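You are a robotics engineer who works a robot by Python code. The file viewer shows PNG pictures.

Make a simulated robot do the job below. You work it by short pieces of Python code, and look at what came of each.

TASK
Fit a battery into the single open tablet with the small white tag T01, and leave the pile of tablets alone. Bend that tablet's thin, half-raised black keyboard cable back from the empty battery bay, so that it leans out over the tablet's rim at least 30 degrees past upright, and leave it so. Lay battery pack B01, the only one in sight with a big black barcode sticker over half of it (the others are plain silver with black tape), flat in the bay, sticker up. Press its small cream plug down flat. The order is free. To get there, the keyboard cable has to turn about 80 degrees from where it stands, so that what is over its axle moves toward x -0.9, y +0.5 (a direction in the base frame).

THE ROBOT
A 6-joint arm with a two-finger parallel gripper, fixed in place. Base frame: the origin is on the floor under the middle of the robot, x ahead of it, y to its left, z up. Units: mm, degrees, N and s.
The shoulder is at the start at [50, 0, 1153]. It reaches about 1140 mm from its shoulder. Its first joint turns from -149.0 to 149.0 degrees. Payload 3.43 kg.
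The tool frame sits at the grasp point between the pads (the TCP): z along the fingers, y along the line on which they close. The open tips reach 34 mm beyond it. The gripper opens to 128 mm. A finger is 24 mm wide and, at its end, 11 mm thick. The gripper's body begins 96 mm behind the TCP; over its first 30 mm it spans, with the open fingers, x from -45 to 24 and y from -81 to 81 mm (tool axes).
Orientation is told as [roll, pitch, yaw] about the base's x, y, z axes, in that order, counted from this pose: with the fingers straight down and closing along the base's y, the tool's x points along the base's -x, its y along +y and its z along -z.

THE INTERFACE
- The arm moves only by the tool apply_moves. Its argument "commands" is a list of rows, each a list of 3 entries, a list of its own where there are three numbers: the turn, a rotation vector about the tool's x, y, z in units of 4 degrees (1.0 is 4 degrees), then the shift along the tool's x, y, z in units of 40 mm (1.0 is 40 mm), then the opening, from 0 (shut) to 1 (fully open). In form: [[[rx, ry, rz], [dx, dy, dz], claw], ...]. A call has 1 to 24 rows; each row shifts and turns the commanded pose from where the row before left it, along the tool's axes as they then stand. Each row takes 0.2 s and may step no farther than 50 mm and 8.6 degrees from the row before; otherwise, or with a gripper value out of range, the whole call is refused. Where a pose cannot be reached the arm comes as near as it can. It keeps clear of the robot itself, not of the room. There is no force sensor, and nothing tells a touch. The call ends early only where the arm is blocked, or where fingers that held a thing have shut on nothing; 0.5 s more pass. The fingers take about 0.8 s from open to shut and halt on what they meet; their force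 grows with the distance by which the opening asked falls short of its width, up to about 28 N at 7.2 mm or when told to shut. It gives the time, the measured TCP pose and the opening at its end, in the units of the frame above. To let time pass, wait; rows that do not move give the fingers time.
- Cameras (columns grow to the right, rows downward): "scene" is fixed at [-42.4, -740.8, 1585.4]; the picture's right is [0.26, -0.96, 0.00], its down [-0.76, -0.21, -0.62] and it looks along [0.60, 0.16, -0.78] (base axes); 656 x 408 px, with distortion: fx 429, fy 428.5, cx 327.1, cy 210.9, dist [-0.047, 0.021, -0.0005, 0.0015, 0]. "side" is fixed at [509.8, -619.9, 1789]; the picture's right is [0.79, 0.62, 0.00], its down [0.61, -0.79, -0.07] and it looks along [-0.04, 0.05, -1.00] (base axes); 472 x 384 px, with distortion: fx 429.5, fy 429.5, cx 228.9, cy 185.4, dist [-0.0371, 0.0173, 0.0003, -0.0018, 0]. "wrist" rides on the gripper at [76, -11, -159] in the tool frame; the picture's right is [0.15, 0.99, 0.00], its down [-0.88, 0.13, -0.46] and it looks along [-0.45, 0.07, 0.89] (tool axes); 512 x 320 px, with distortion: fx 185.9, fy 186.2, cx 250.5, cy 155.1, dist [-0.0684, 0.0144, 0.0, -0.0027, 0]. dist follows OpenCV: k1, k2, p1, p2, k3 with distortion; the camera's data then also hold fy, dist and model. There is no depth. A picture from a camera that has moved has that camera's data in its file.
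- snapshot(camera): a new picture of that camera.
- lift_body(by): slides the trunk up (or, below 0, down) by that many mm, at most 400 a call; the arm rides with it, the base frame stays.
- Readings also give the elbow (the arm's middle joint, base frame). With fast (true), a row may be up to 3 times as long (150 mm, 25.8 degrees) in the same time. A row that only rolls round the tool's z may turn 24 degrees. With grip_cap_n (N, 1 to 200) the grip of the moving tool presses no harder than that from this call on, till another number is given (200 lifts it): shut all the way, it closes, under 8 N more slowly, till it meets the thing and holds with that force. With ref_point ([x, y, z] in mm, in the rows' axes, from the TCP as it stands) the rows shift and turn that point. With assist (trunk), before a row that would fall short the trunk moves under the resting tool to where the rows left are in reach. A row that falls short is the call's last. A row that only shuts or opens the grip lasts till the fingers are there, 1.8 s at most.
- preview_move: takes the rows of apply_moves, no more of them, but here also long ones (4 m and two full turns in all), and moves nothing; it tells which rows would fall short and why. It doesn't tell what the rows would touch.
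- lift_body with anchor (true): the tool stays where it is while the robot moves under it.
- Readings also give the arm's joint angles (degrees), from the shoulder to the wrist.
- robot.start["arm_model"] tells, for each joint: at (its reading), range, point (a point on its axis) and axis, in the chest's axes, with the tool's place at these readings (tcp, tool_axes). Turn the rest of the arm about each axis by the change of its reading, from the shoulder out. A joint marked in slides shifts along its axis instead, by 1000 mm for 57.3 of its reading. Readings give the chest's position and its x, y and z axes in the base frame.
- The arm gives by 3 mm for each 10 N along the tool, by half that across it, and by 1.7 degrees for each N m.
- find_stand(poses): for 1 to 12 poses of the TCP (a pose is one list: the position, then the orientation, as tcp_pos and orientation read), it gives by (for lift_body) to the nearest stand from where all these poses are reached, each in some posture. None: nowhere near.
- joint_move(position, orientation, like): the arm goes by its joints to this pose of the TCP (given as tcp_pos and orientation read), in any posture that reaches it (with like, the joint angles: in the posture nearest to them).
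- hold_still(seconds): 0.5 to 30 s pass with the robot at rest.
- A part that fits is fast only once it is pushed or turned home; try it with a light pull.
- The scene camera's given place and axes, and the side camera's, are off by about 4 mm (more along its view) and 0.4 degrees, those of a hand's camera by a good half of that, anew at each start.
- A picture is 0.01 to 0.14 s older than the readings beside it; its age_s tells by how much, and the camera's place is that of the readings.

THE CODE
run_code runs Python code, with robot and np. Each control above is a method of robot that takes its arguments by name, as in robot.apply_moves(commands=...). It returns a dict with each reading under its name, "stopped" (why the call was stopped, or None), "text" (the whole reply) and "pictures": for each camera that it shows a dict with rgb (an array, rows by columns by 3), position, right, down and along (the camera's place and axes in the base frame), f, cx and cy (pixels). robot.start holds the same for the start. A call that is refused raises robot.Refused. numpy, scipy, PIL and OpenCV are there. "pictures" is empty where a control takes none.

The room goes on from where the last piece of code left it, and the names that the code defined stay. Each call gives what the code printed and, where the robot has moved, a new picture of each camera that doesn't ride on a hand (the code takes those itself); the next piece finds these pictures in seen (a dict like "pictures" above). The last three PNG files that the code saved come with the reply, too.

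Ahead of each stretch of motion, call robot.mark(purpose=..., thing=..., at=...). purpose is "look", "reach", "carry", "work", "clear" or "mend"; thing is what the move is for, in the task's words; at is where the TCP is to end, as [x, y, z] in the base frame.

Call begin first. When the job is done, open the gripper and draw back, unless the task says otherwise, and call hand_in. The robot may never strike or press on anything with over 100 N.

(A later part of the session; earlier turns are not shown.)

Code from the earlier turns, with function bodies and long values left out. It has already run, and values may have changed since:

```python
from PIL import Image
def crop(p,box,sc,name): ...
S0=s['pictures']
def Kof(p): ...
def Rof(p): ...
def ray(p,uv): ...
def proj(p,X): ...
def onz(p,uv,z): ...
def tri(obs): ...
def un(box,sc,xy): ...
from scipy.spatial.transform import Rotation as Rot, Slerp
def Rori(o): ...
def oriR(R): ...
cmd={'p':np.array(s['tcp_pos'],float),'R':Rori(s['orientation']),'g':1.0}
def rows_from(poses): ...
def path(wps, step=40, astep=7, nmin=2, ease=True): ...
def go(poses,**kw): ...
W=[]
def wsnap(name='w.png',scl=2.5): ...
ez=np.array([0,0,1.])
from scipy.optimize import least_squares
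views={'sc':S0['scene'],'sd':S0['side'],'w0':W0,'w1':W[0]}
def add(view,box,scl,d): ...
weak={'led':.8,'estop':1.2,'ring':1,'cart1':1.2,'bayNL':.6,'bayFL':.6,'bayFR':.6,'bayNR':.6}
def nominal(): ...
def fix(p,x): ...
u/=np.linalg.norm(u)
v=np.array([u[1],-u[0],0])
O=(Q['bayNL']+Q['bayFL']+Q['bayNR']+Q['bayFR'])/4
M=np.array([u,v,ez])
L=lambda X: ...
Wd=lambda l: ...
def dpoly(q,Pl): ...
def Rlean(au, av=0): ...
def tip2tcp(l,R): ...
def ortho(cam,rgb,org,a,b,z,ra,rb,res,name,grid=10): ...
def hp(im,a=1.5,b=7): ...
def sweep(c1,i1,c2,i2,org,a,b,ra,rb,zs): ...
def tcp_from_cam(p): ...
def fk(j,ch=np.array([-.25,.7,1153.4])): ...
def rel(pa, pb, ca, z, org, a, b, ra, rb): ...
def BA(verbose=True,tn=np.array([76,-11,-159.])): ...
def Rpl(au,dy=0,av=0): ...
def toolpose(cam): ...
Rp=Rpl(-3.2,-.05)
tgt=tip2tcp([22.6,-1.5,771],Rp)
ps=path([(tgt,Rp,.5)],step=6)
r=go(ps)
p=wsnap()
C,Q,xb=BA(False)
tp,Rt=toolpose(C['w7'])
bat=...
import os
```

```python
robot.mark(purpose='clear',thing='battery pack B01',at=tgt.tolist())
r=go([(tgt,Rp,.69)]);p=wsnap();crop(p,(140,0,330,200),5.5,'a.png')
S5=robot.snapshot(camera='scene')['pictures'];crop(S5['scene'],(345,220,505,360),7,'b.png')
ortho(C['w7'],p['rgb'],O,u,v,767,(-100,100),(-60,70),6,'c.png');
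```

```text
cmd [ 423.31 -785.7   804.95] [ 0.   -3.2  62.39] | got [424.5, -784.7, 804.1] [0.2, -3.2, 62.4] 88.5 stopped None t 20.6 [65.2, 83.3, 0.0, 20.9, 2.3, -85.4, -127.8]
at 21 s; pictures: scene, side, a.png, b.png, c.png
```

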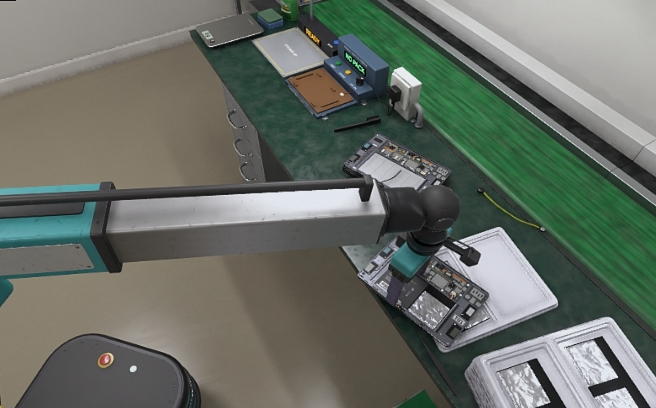

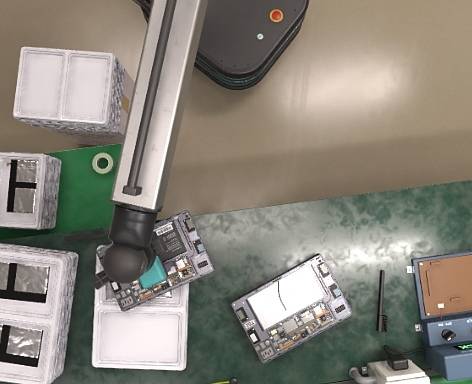

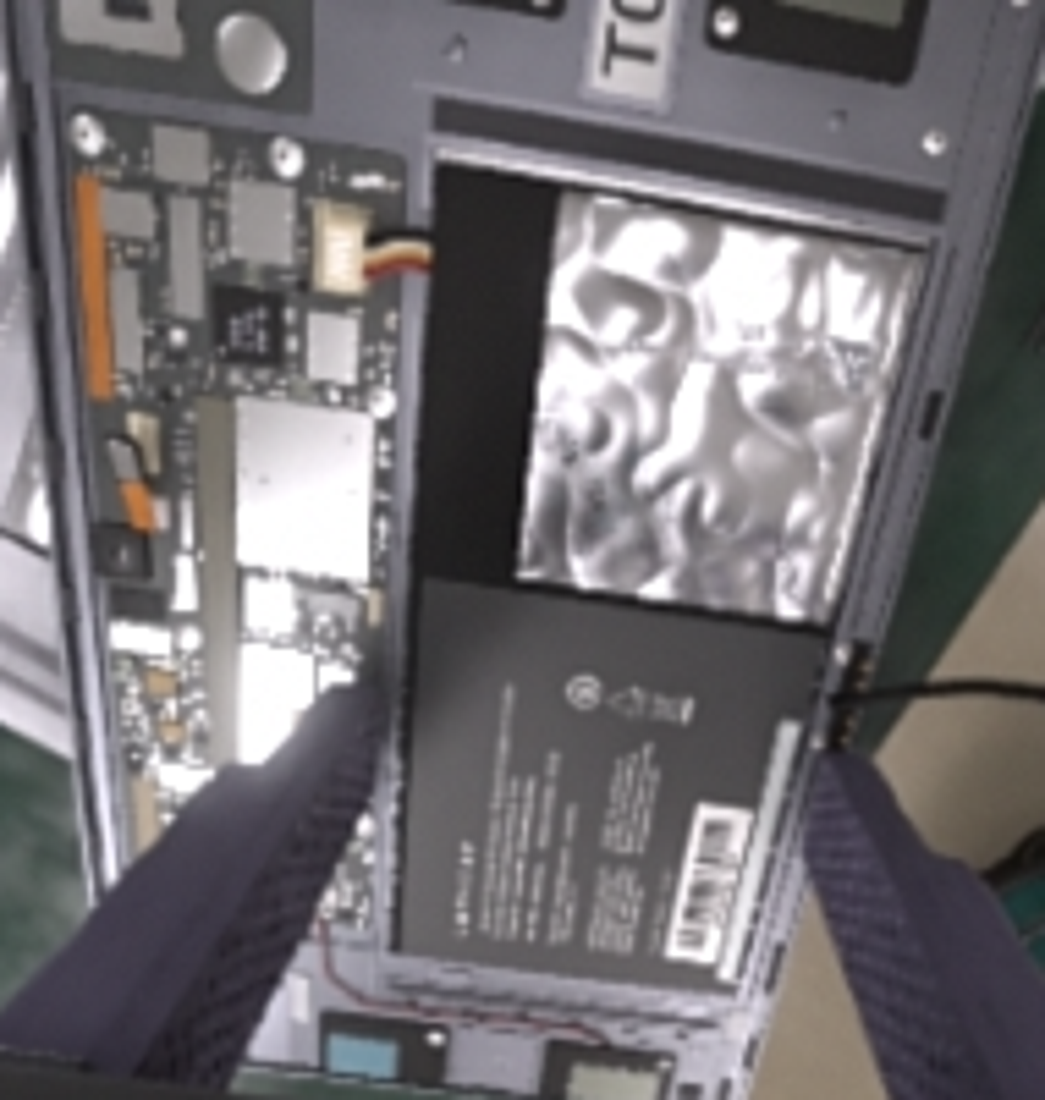

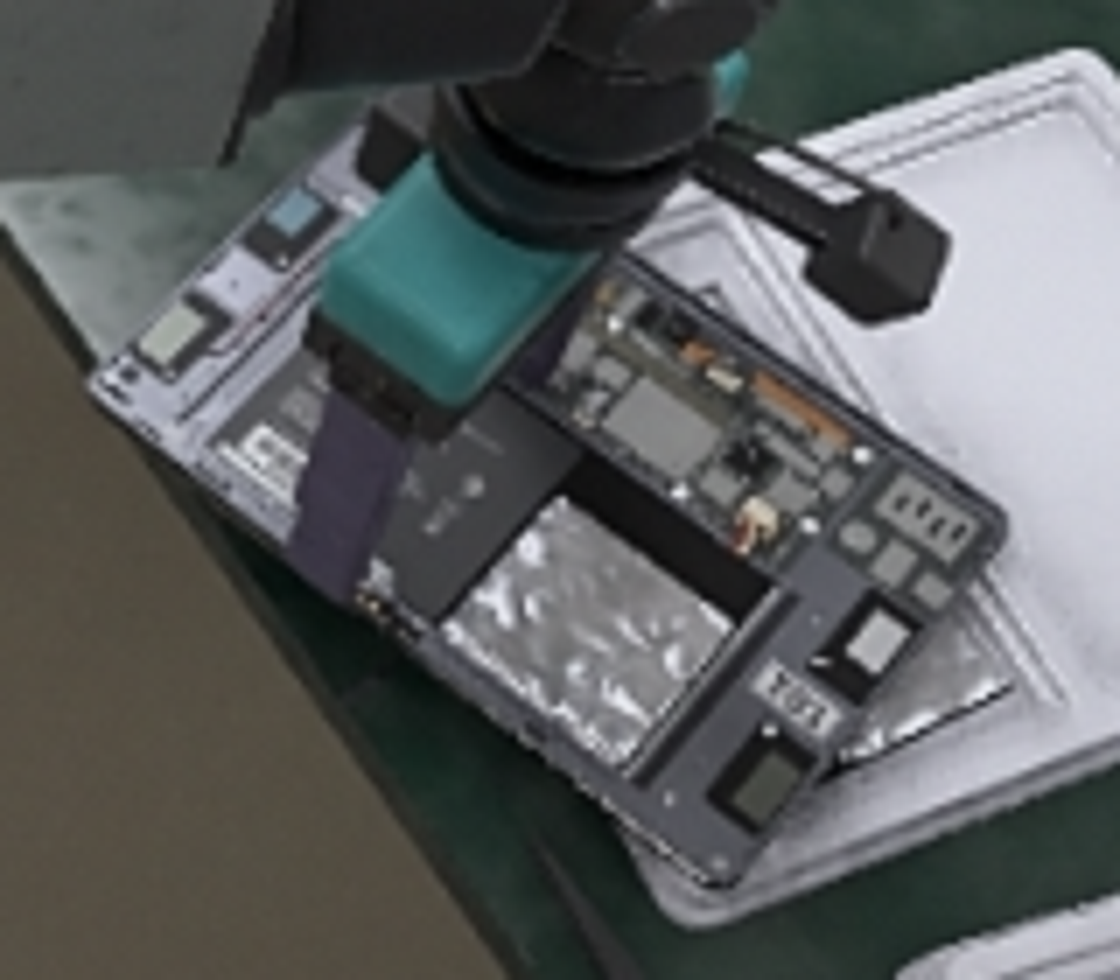

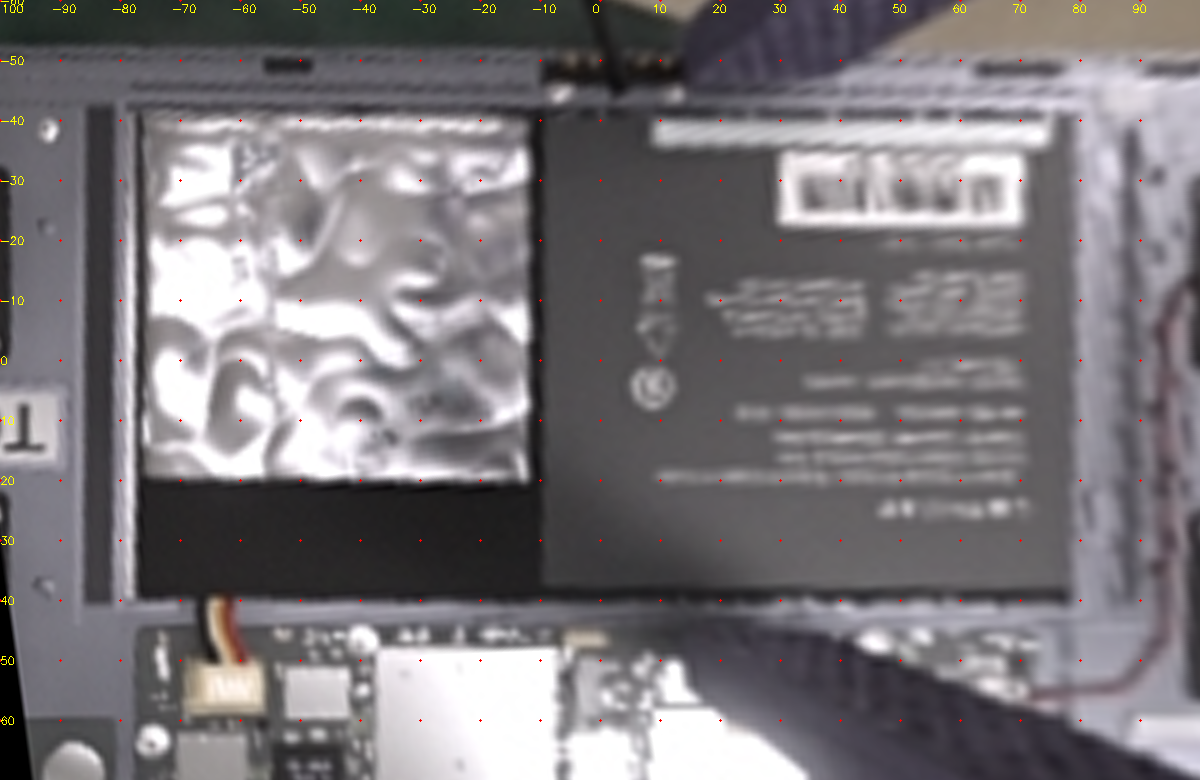

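```python
from scipy.ndimage import map_coordinates, gaussian_filter
def gray(p,sg=.7): return gaussian_filter(p['rgb'].astype(float).mean(2),sg)
def bandp(p,a,b):
    g=np.sqrt(p['rgb'].astype(float).mean(2));return gaussian_filter(g,a)-gaussian_filter(g,b)
def samp(g,uv): return map_coordinates(g,[uv[:,1],uv[:,0]],order=3,mode='nearest')
ex,ey=np.array([-1.,0,0]),np.array([0,-1.,0])
def grid(ra,rb,st=1.): 
    a,b=np.meshgrid(np.arange(*ra,st),np.arange(*rb,st));return np.c_[a.ravel(),b.ravel()]
patches=[grid((-22,20),(-36,-12)),grid((20,51),(-36,-12)),grid((-22,20),(-12,30)),grid((20,51),(-12,30)),grid((-38,-29),(24,37)),grid((-95,-40),(18,24)),grid((-39,-31),(-36,18)),grid((-102,-98),(24,37))]
def batpose(cam,p,x0=(23.2,-.6,768.7,0,0,0),sg=(.7,2.5)):
    g0_=bandp(W[6],.7,2.5);g1=bandp(p,*sg)
    refs=[samp(g0_,proj(C['tool'],G[:,:1]*ex+G[:,1:]*ey+30.5*ez)) for G in patches];nz=lambda a:(a-a.mean())/a.std()
    def pts(x,G): return np.c_[G,np.zeros(len(G))]@Rot.from_rotvec(x[3:],degrees=True).as_matrix().T+x[:3]
    f=lambda x:np.concatenate([nz(samp(g1,proj(cam,Wd(pts(x,G)))))-nz(r) for G,r in zip(patches,refs)])
    so=least_squares(lambda d:f(np.array(x0)+d-1),np.ones(6),diff_step=1e-2);x=np.array(x0)+so.x-1
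    return x,np.sqrt(np.mean(so.fun**2)),pts(x,np.array([[-100.7,-40],[-100.7,40],[54.6,40],[54.6,-40]]))
d=rel(W[8],W[9],C['w7'],766.5,O,u,v,(-100,-10),(62,100));c8=dict(C['w7']);c8['position']=c8['position']+d;print(d)
print(batpose(C['w7'],W[8],(23.2,-.6,774.4,0,-3.1,0)))
print(batpose(c8,W[9]))
zs=np.arange(760,778,.25)
for nm,ra,rb in [('silver edge',(-75,-5),(14,34)),('logo',(-14,16),(-20,34)),('board',(-55,-10),(44,90)),('tag',(-104,-82),(-42,42))]: print(nm,sweep(c8,W[9]['rgb'],C['sc'],S5['scene']['rgb'],O,u,v,ra,rb,zs))
X,e=tri([(c8,un((140,0),5.5,(343,255))),(C['sc'],un((345,220),7,(761,513)))]);print('plug',L(X),e)
for au,av in [(16,0),(20,0),(24,0),(28,0),(12,10),(16,8),(20,5),(10,12)]:
    R=Rlean(au,av);print(au,av,robot.preview_move(commands=rows_from([(tip2tcp([-62,55,768],R),R,0)]))['text'][:110])
```

```text
[-0.27  0.12  0.05]
(array([ 22.97,  -0.52, 774.34,  -0.46,  -3.23,   0.05]), np.float64(0.15211915605716084), array([[-77.55, -40.63, 768.98],
       [-77.6 ,  39.37, 768.33],
       [ 77.45,  39.54, 777.1 ],
       [ 77.51, -40.46, 777.74]]))
(array([ 23.3 ,  -0.71, 768.81,  -0.64,   0.13,   0.02]), np.float64(0.31500678877988386), array([[-77.39, -40.74, 769.48],
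       [-77.42,  39.25, 768.59],
       [ 77.88,  39.3 , 768.24],
       [ 77.91, -40.69, 769.13]]))
silver edge (np.float64(767.0), np.float64(0.94))
logo (np.float64(767.25), np.float64(0.95))
board (np.float64(767.25), np.float64(0.88))
tag (np.float64(767.0), np.float64(0.55))
plug [-62.19  52.53 772.44] [array([-0.1, -0.4]), array([-0.1, -0.1])]
16 0 would fall short: row 1 (row 1: joint 3 at its end (1 is at the shoulder); short by 60.0 mm and 12.0 degrees; 
20 0 would fall short: row 1 (row 1: joint 3 at its end (1 is at the shoulder); short by 43.0 mm and 10.0 degrees; 
24 0 would fall short: row 1 (row 1: joint 3 at its end (1 is at the shoulder); short by 31.0 mm and 9.0 degrees; n
28 0 every row is in reach
12 10 would fall short: row 1 (row 1: joint 3 at its end (1 is at the shoulder); short by 9.0 mm and 1.0 degrees; th
16 8 every row is in reach
20 5 every row is in reach
10 12 every row is in reach
at 21 s; pictures: scene, side
```

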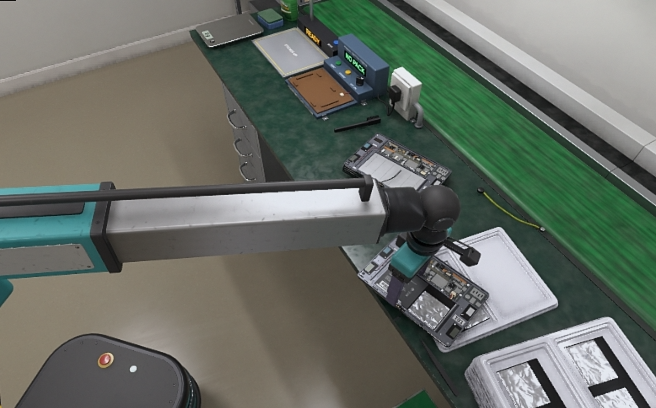

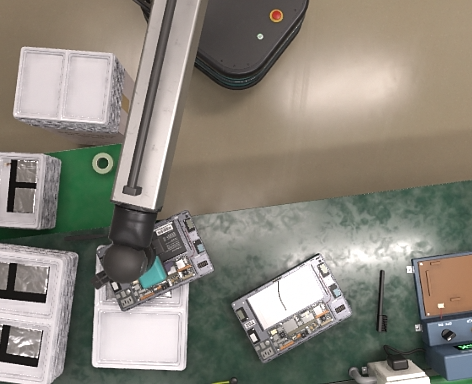

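```python
Rq=Rlean(6,18)
print(M@Rq)
corner=np.array([-11,9.5,33.3])
def c2tcp(l): return Wd(l)-Rq@corner
hv_=c2tcp([-60.5,53.3,781])
ps=path([(tgt+20*ez,Rpl(-2,0,1),.69),(c2tcp([-54,48,800]),Rq,0),(hv_,Rq,0)],step=24,astep=6)
pv=robot.preview_move(commands=rows_from(ps+[(hv_-20*ez,Rq,0)]))['text'];print(pv,len(ps))
for q,R,g in ps: print(L(q+34*R[:,2]),round(g,2),L(q+R@[0,g*64+11,34]))
```

```text
[[-0.99 -0.   -0.1 ]
 [-0.03 -0.95  0.31]
 [ 0.1  -0.31 -0.95]]
would fall short: row 9 (row 9: joint 3 at its end (1 is at the shoulder); short by 11.0 mm and 0.0 degrees; the last pose is in reach with the trunk moved by -50.0 mm; with assist the robot looks for a place from which the rows are in reach) 8
[ 22.3   -1.25 781.53] 0.69 [ 22.33 -56.41 781.12]
[ 20.94   0.06 792.28] 0.65 [ 21.   -52.49 790.45]
[  7.06   9.55 796.51] 0.5 [  7.24 -32.97 792.21]
[-16.89  24.84 799.66] 0.34 [-16.72  -7.61 794.19]
[-42.74  41.41 801.83] 0.19 [-42.65  18.97 796.5 ]
[-62.3   54.78 803.17] 0.03 [-62.29  42.14 799.27]
[-69.37  60.23 794.6 ] 0.0 [-69.37  49.77 791.2 ]
[-71.51  62.19 784.37] 0.0 [-71.51  51.73 780.97]
at 21 s; pictures: scene, side
```

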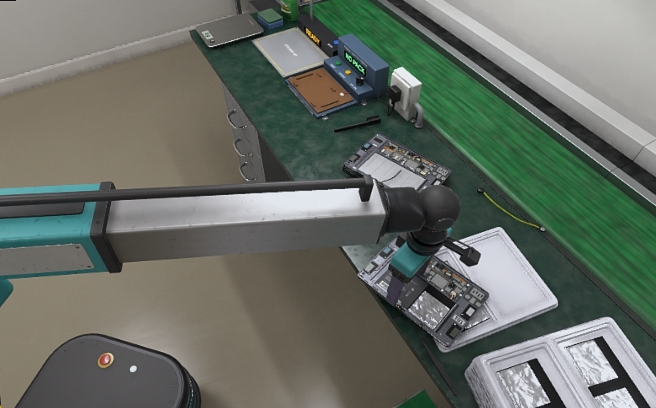

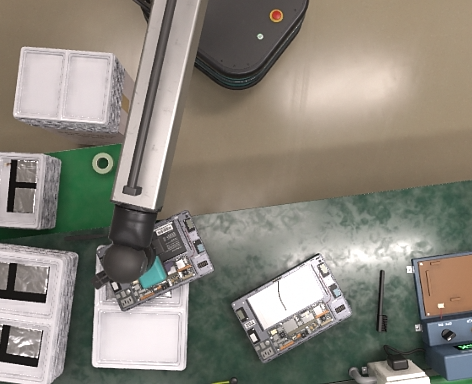

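```python
Rq=Rlean(9,20)
hv_=c2tcp([-61,53.3,781])
ps=path([(tgt+20*ez,Rpl(-2,0,1),.69),(c2tcp([-54,48,800]),Rq,0),(hv_,Rq,0)],step=24,astep=6)
pv=robot.preview_move(commands=rows_from(ps+[(hv_-22*ez,Rq,0)]))['text'];print(pv,len(ps))
if pv.startswith('every'):
    robot.mark(purpose='reach',thing='cream plug',at=hv_.tolist())
    r=go(ps,grip_cap_n=200);p=wsnap();crop(p,(190,70,350,215),6.5,'a.png');print(tcp_from_cam(p)[0],fk(r['joint angles']))
    S6=robot.snapshot(camera='scene')['pictures'];crop(S6['scene'],(345,220,505,360),7,'b.png')
```

```text
every row is in reach 8
cmd [ 428.89 -887.15  816.77] [-20.23   8.45  59.34] | got [430.1, -888.2, 815.8] [-20.2, 8.6, 59.1] 0.1 stopped None t 22.6 [68.3, 83.0, 0.0, 20.8, 6.4, -61.9, -131.0]
[ 427.34 -888.76  816.59] [ 429.19 -887.09  817.64]
at 23 s; pictures: scene, side, w.png, a.png, b.png
```

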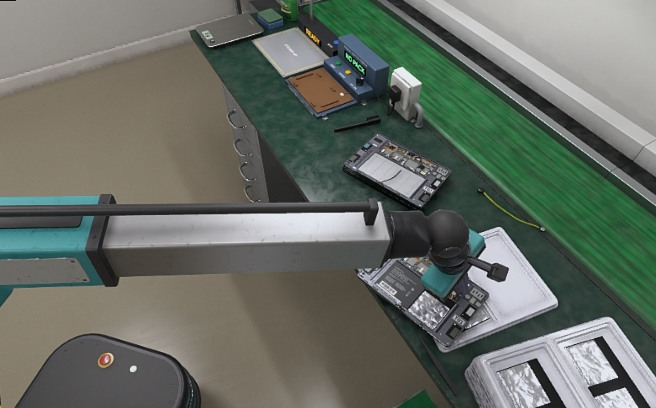

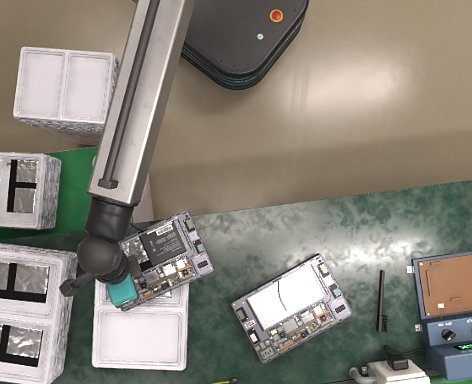

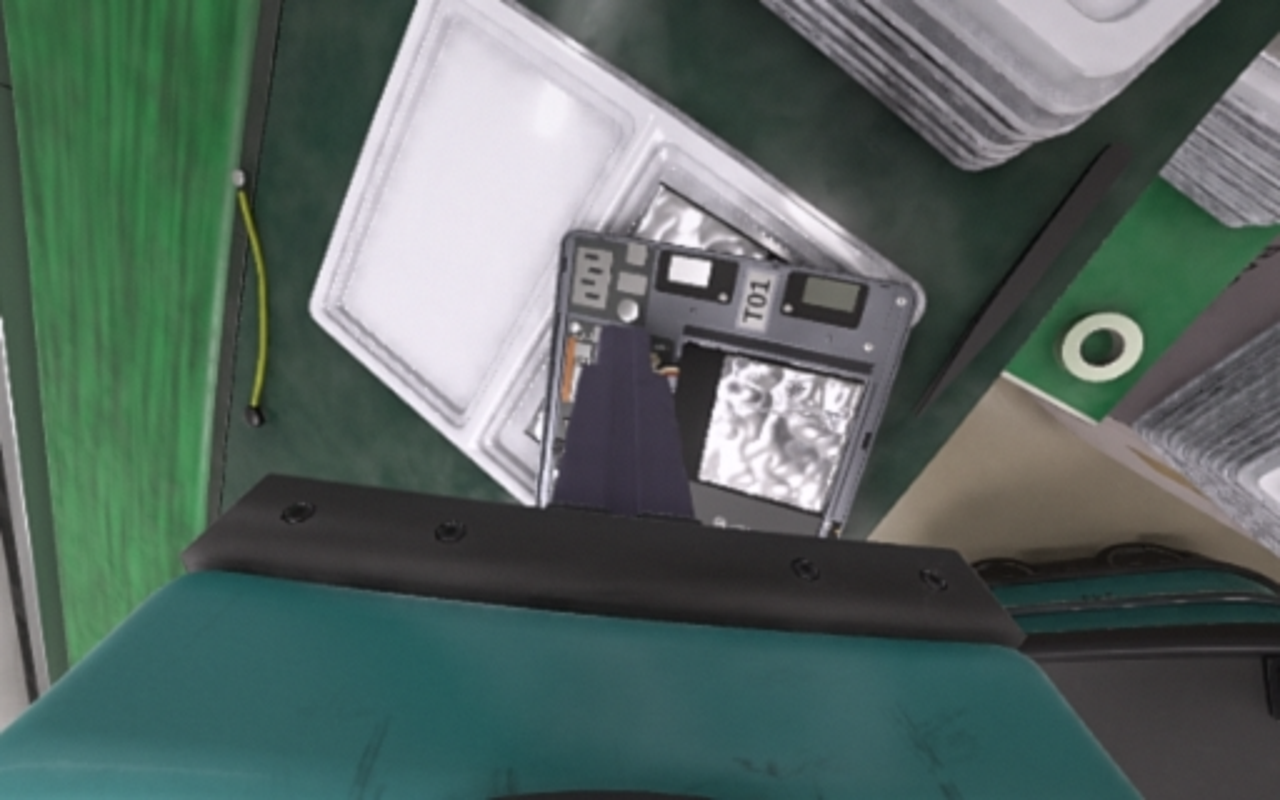

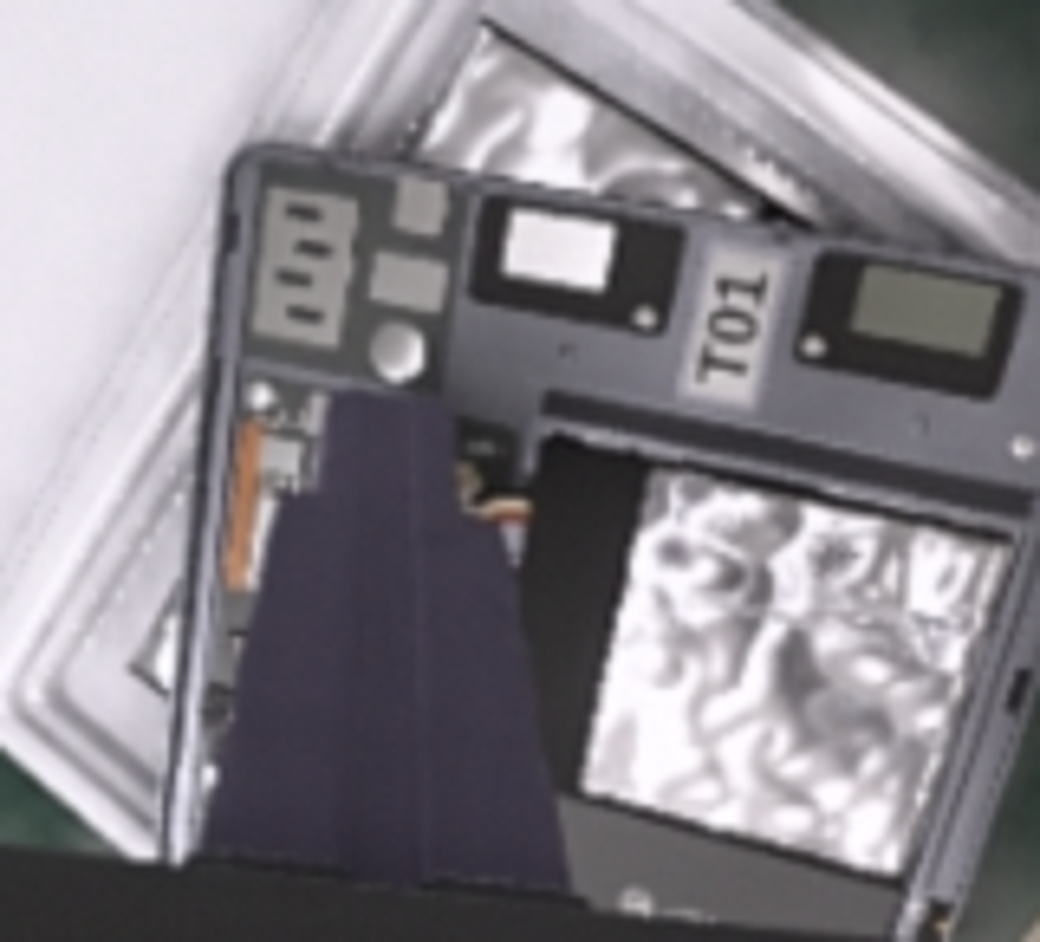

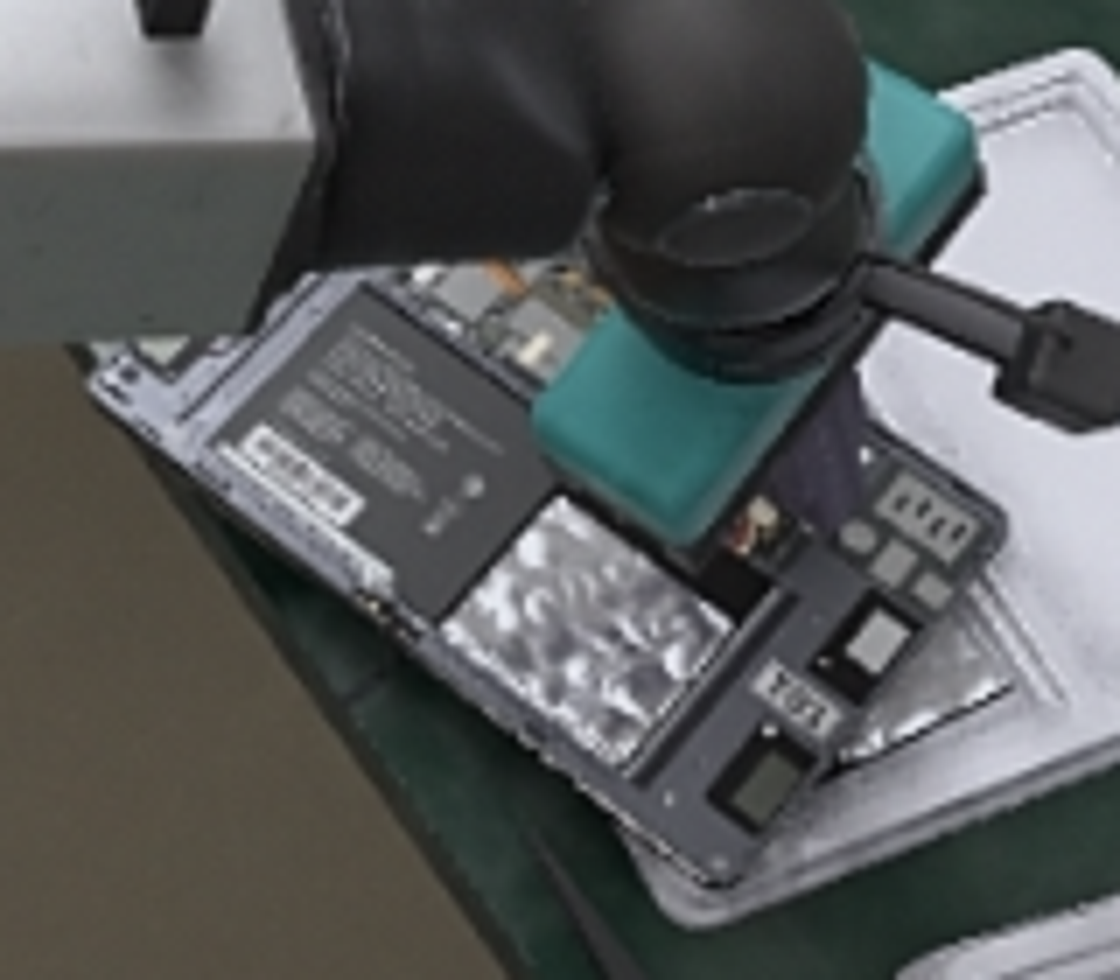

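```python
views['w8']=W[10]
add('w8',(190,70),6.5,{'scr2':(1022,445),'h1':(568,349),'h2':(923,419),'st1':(546,388),'st2':(1034,491),'scr3':(262,397),'scr8':(814,346),'spk':(560,250),'spk3':(926,311),'tag':(732,327)})
add('w8',(0,0),2.5,{'scrNR':(901,301),'ring':(1101,346)})
C,Q,xb=BA(False)
for k in ['bayFR','yel','scr4','tag']: print(k,L(Q[k]))
tp,Rt=toolpose(C['w8']);print('tcp',tp,oriR(Rt),'corner',L(tp+Rt@corner))
print((proj(C['w8'],[Wd([-62.2,53.3,772.5]),tp+Rt@corner])-(190,70)+.5)*6.5)
for xy in [(322,150),(345,133),(465,146),(490,170),(497,250)]: print(onz(C['tool'],un((205,115),9,xy),33))
```

```text
bayFR [-80.84  39.89 763.77]
yel [-63.18  53.55 766.58]
scr4 [-74.97  63.48 764.61]
tag [-102.94   10.88  766.7 ]
tcp [ 429.52 -888.35  816.79] [-20.22   8.57  59.13] corner [-61.86  54.41 781.01]
[[447.07 509.42]
 [427.3  520.21]]
[  8.5  -10.05  33.  ]
[11.05 -7.58 33.  ]
[11.56  6.97 33.  ]
[ 8.97 10.47 33.  ]
[-1.31 13.09 33.  ]
at 23 s; pictures: none, as the robot has not moved
```

```python
ps=[(c2tcp([-60.4,52.3,z]),Rq,0) for z in [776,772,769,766,763.8,763.8]]
robot.mark(purpose='work',thing='cream plug',at=ps[-1][0].tolist())
r=go(ps);p=wsnap();crop(p,(190,70,350,215),6.5,'a.png');print(tcp_from_cam(p)[0],fk(r['joint angles']))
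S7=robot.snapshot(camera='scene')['pictures'];crop(S7['scene'],(345,220,505,360),7,'b.png')
def track(c0,p0,p1,regs):
    g0_=bandp(p0,.7,3);g1=bandp(p1,.7,3);nz=lambda a:(a-a.mean())/a.std()
    Xs=[Wd(np.c_[G,np.full(len(G),z)]) for G,z in regs];refs=[nz(samp(g0_,proj(c0,X))) for X in Xs]
    c1=dict(c0);c1['position']=c0['position']+(p1['position']-p0['position']+p1['tcp']-p0['tcp'])/2;c1['right'],c1['down'],c1['along']=Rof(c0)@Rof(p0).T@Rof(p1)
    f=lambda x:np.concatenate([nz(samp(g1,proj(fix(c1,x-1),X)))-r for X,r in zip(Xs,refs)]+[(x[3:]-1)*10])
    so=least_squares(f,np.ones(6),diff_step=1e-2);return fix(c1,so.x-1),np.sqrt(np.mean(so.fun**2))
regs=[(grid((-120,-84),(-50,100)),767),(grid((-84,-30),(-55,-44)),767),(grid((-80,-45),(90,104)),766)]
c9,e=track(C['w8'],W[10],p,regs);tp,Rt=toolpose(c9);print(e,'corner',L(tp+Rt@corner),oriR(Rt))
```

```text
cmd [ 428.29 -886.16  799.57] [-20.23   8.45  59.34] | got [429.1, -885.6, 805.0] [-20.5, 8.8, 59.1] 0.1 stopped None t 23.9 [68.2, 82.1, 0.0, 20.8, 6.3, -60.8, -131.0]
[ 429.46 -886.97  805.58] [ 429.79 -885.74  804.14]
0.19122044629920115 corner [-60.63  53.06 769.38] [-20.66   8.56  58.99]
at 24 s; pictures: scene, side, w.png, a.png, b.png
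```

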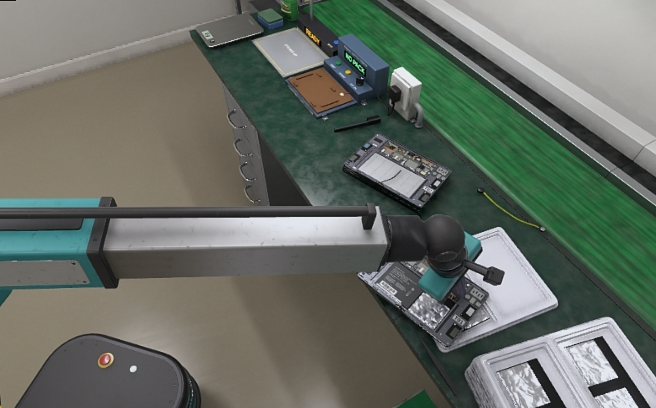

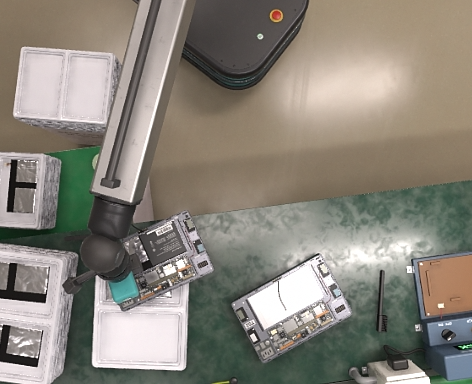

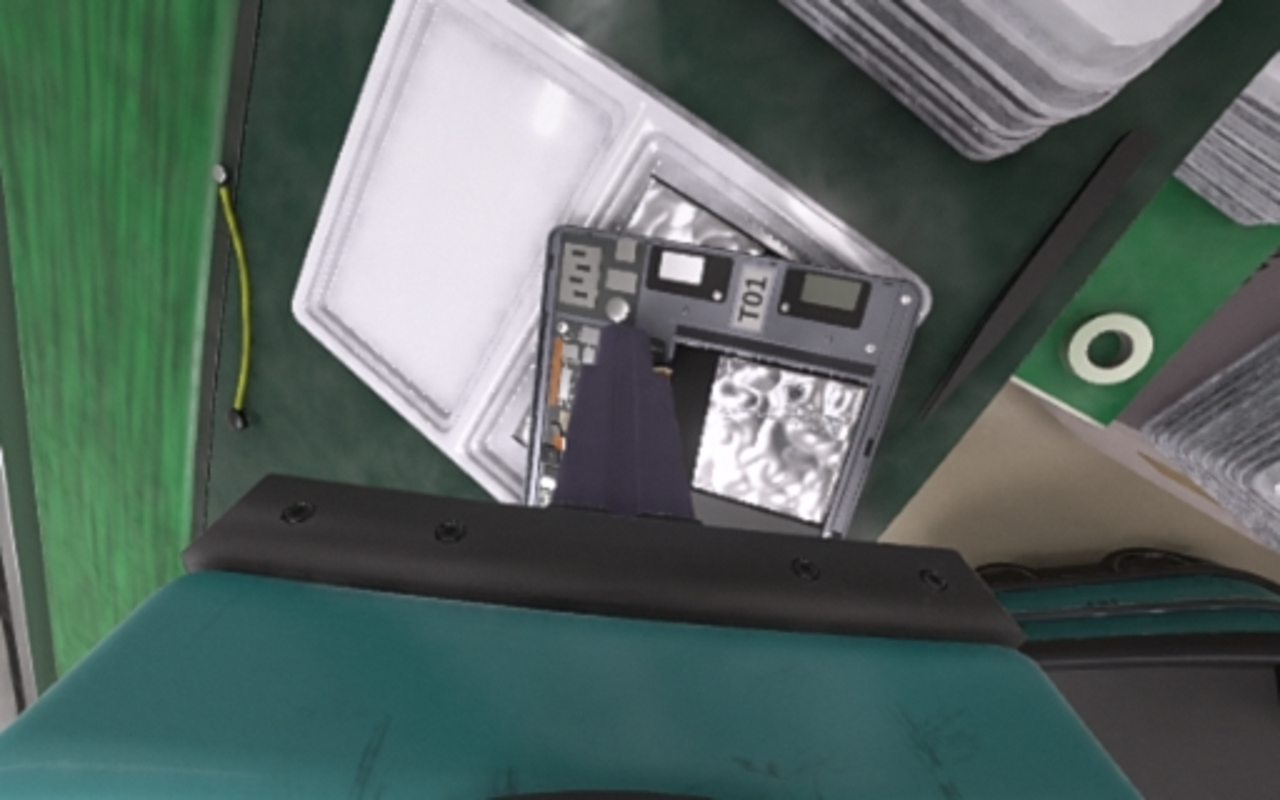

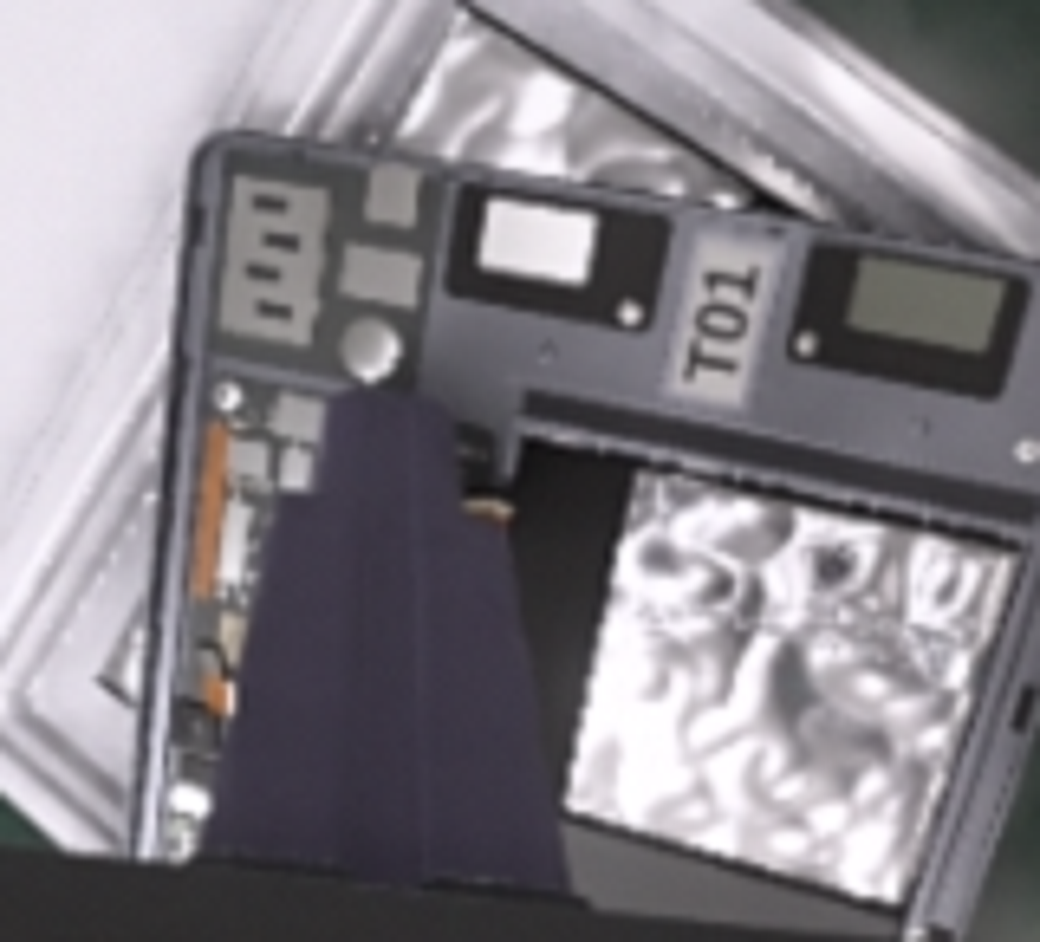

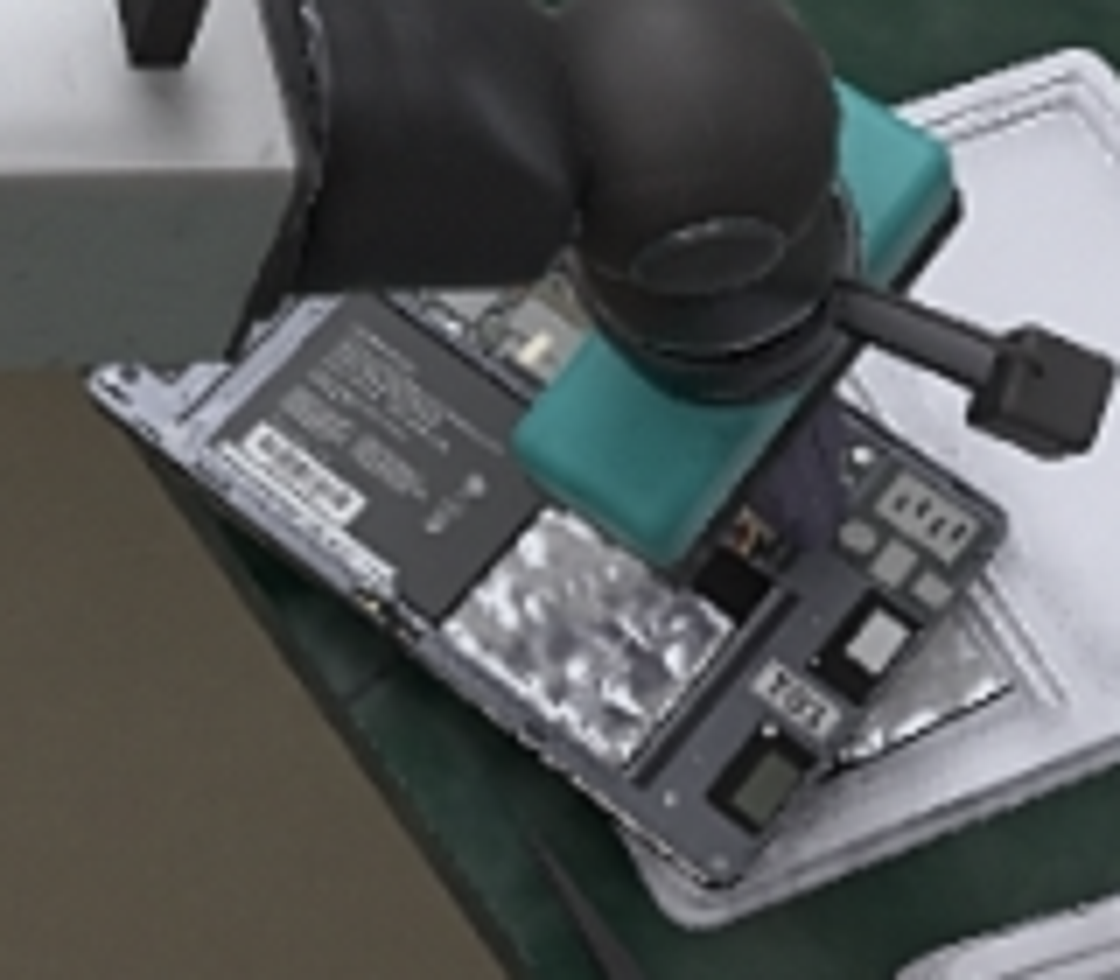

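```python
Re=Rlean(9,8);end=tip2tcp([75,10,868],Re)
ps=[(c2tcp([-60.4,52.3,774]),Rq,0)];sv=dict(cmd);cmd['p']=ps[0][0]
ps+=path([(c2tcp([-55,49,803]),Rq,0.05),(end,Re,1.0)],step=36);cmd.update(sv)
pv=robot.preview_move(commands=rows_from(ps))['text'];print(pv,len(ps))
print([L(q+R@[0,g*64+11,34]).round() for q,R,g in ps])
if pv.startswith('every'):
    robot.mark(purpose='clear',thing='cream plug',at=end.tolist())
    r=go(ps);p=wsnap();crop(p,(170,0,340,130),7,'a.png')
    S8=robot.snapshot(camera='scene')['pictures'];crop(S8['scene'],(345,220,505,360),7,'b.png')
```

```text
every row is in reach 8
[array([-71.,  51., 774.]), array([-70.,  48., 789.]), array([-62.,  37., 808.]), array([-44.,  16., 825.]), array([-17.,  -7., 840.]), array([ 19., -32., 851.]), array([ 55., -53., 856.]), array([ 75., -64., 858.])]
cmd [ 456.95 -736.01  901.25] [-8.1   8.91 61.18] | got [457.4, -736.5, 900.5] [-8.0, 9.1, 60.9] 127.9 stopped None t 26.1 [60.0, 89.2, 0.0, 15.6, -3.6, -77.7, -121.3]
at 26 s; pictures: scene, side, w.png, a.png, b.png
```

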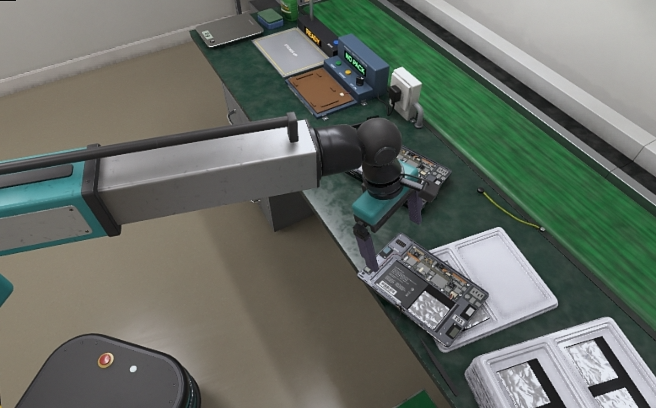

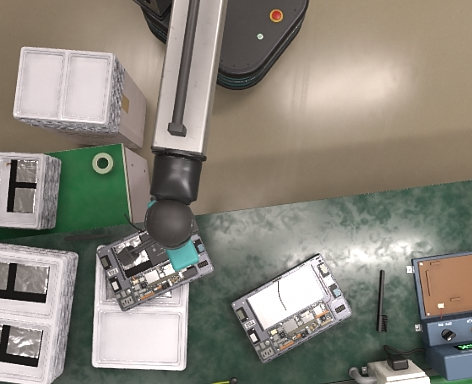

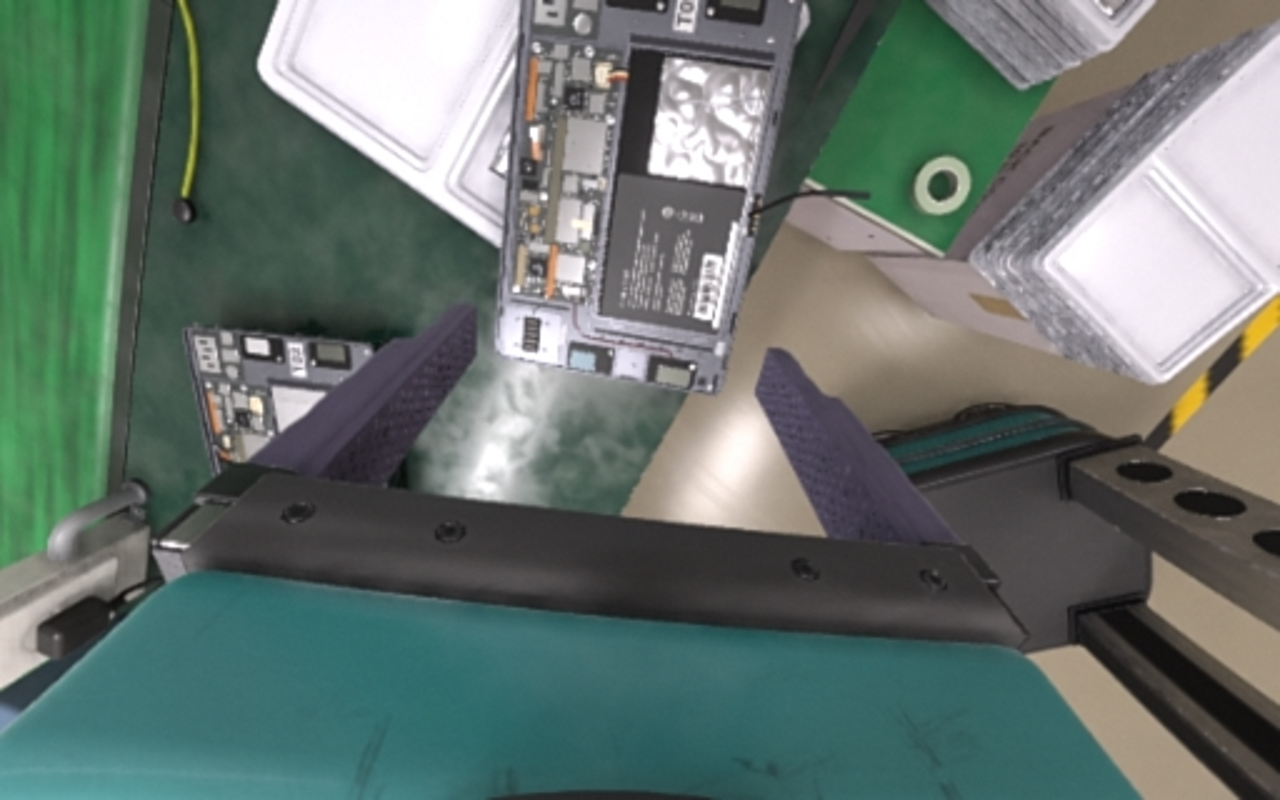

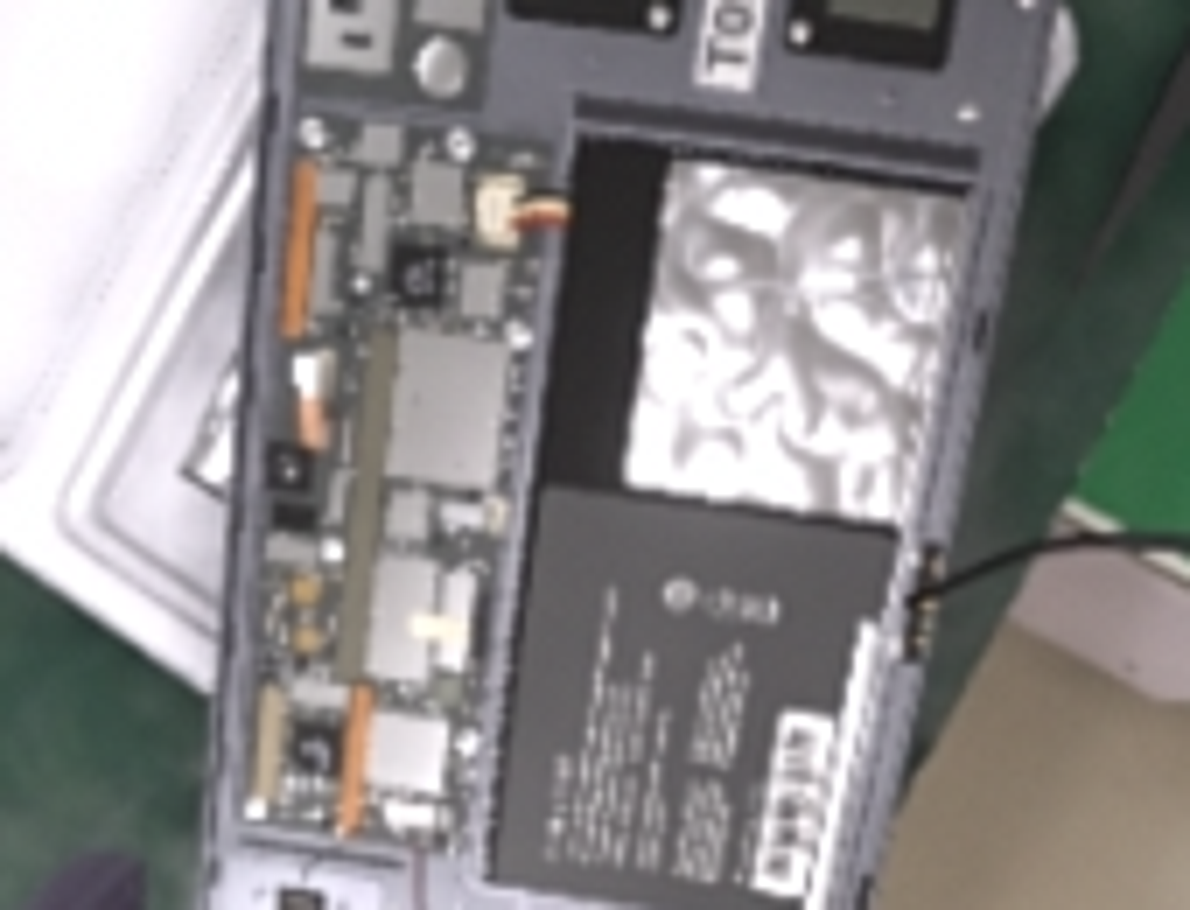

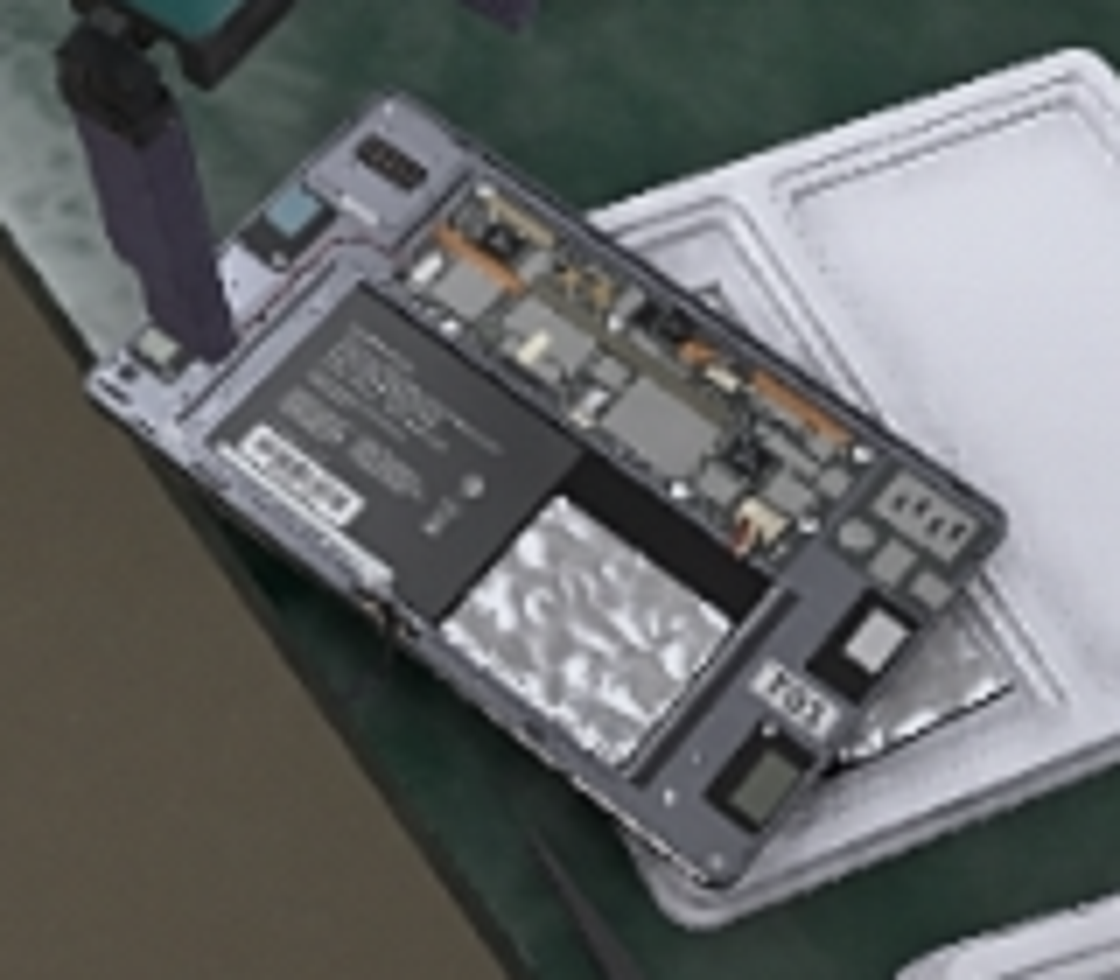

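```python
views['w9']=W[12]
add('w9',(170,0),7,{'scr2':(967,113),'scr3':(313,131),'scr4':(459,143),'scr8':(799,32),'scr5':(518,335),'scr6':(332,550),'scr7':(257,806),'cream':(439,629),'st1':(577,95),'st2':(980,150)})
add('w9',(0,0),2.5,{'ring':(941,185),'chip':(532,334),'blue':(583,359),'spk2':(672,376)})
C,Q,xb=BA(False)
X,e=tri([(C['w9'],un((170,0),7,(497,211))),(C['sc'],un((345,220),7,(761,516)))]);print('plug',L(X),e,'socket',L(Q['yel']))
sdn=robot.snapshot(camera='side')['pictures']['side']
X,e=tri([(C['w9'],un((0,0),2.5,(868,195))),(C['sd'],un((80,185),7,(309,203)))]);l=L(X);print('cable',l,e,np.degrees(np.arctan2(l[1]+44.5,l[2]-767.5)))
print(batpose(C['w9'],W[12],sg=(.4,1.7)))
print(L(C['w9']['position']))
ims=[ortho(c,im,O,u,v,767,(-82,-44),(30,70),10,None,0) for c,im in [(C['w2'],W[1]['rgb']),(c8,W[9]['rgb']),(C['w9'],W[12]['rgb']),(C['sc'],S0['scene']['rgb']),(C['sc'],S5['scene']['rgb']),(C['sc'],S8['scene']['rgb'])]]
Image.fromarray(np.vstack([np.hstack(ims[:3]),np.hstack(ims[3:])])).save('a.png')
for z,vv in [(774.5,53),(768.5,54.3)]:
    for c in ['w9','sc']: print(z,c,(L(onz(C[c],proj(C[c],Wd([-62.3,vv,z]))[0],767))[:2]-(-82,30))*10)
crop(sdn,(80,185,220,320),7,'b.png')
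```

```text
plug [-62.59  53.87 767.8 ] [array([-0.1, -0.2]), array([-0.1,  0. ])] socket [-63.29  53.62 766.63]
cable [-13.84 -99.31 805.95] [array([ 0.2, -0.3]), array([ 0.2, -0. ])] -54.94916614939054
(array([ 23.49,  -1.09, 768.99,  -0.51,   1.13,  -0.06]), np.float64(0.4879620421890542), array([[-77.23, -40.97, 771.34],
       [-77.15,  39.03, 770.62],
       [ 78.12,  38.84, 767.56],
       [ 78.04, -41.15, 768.27]]))
[  27.06   -8.72 1069.94]
774.5 w9 [174.31 245.67]
774.5 sc [205.7  275.13]
768.5 w9 [192.55 246.14]
768.5 sc [198.73 251.98]
at 26 s; pictures: a.png, b.png
```

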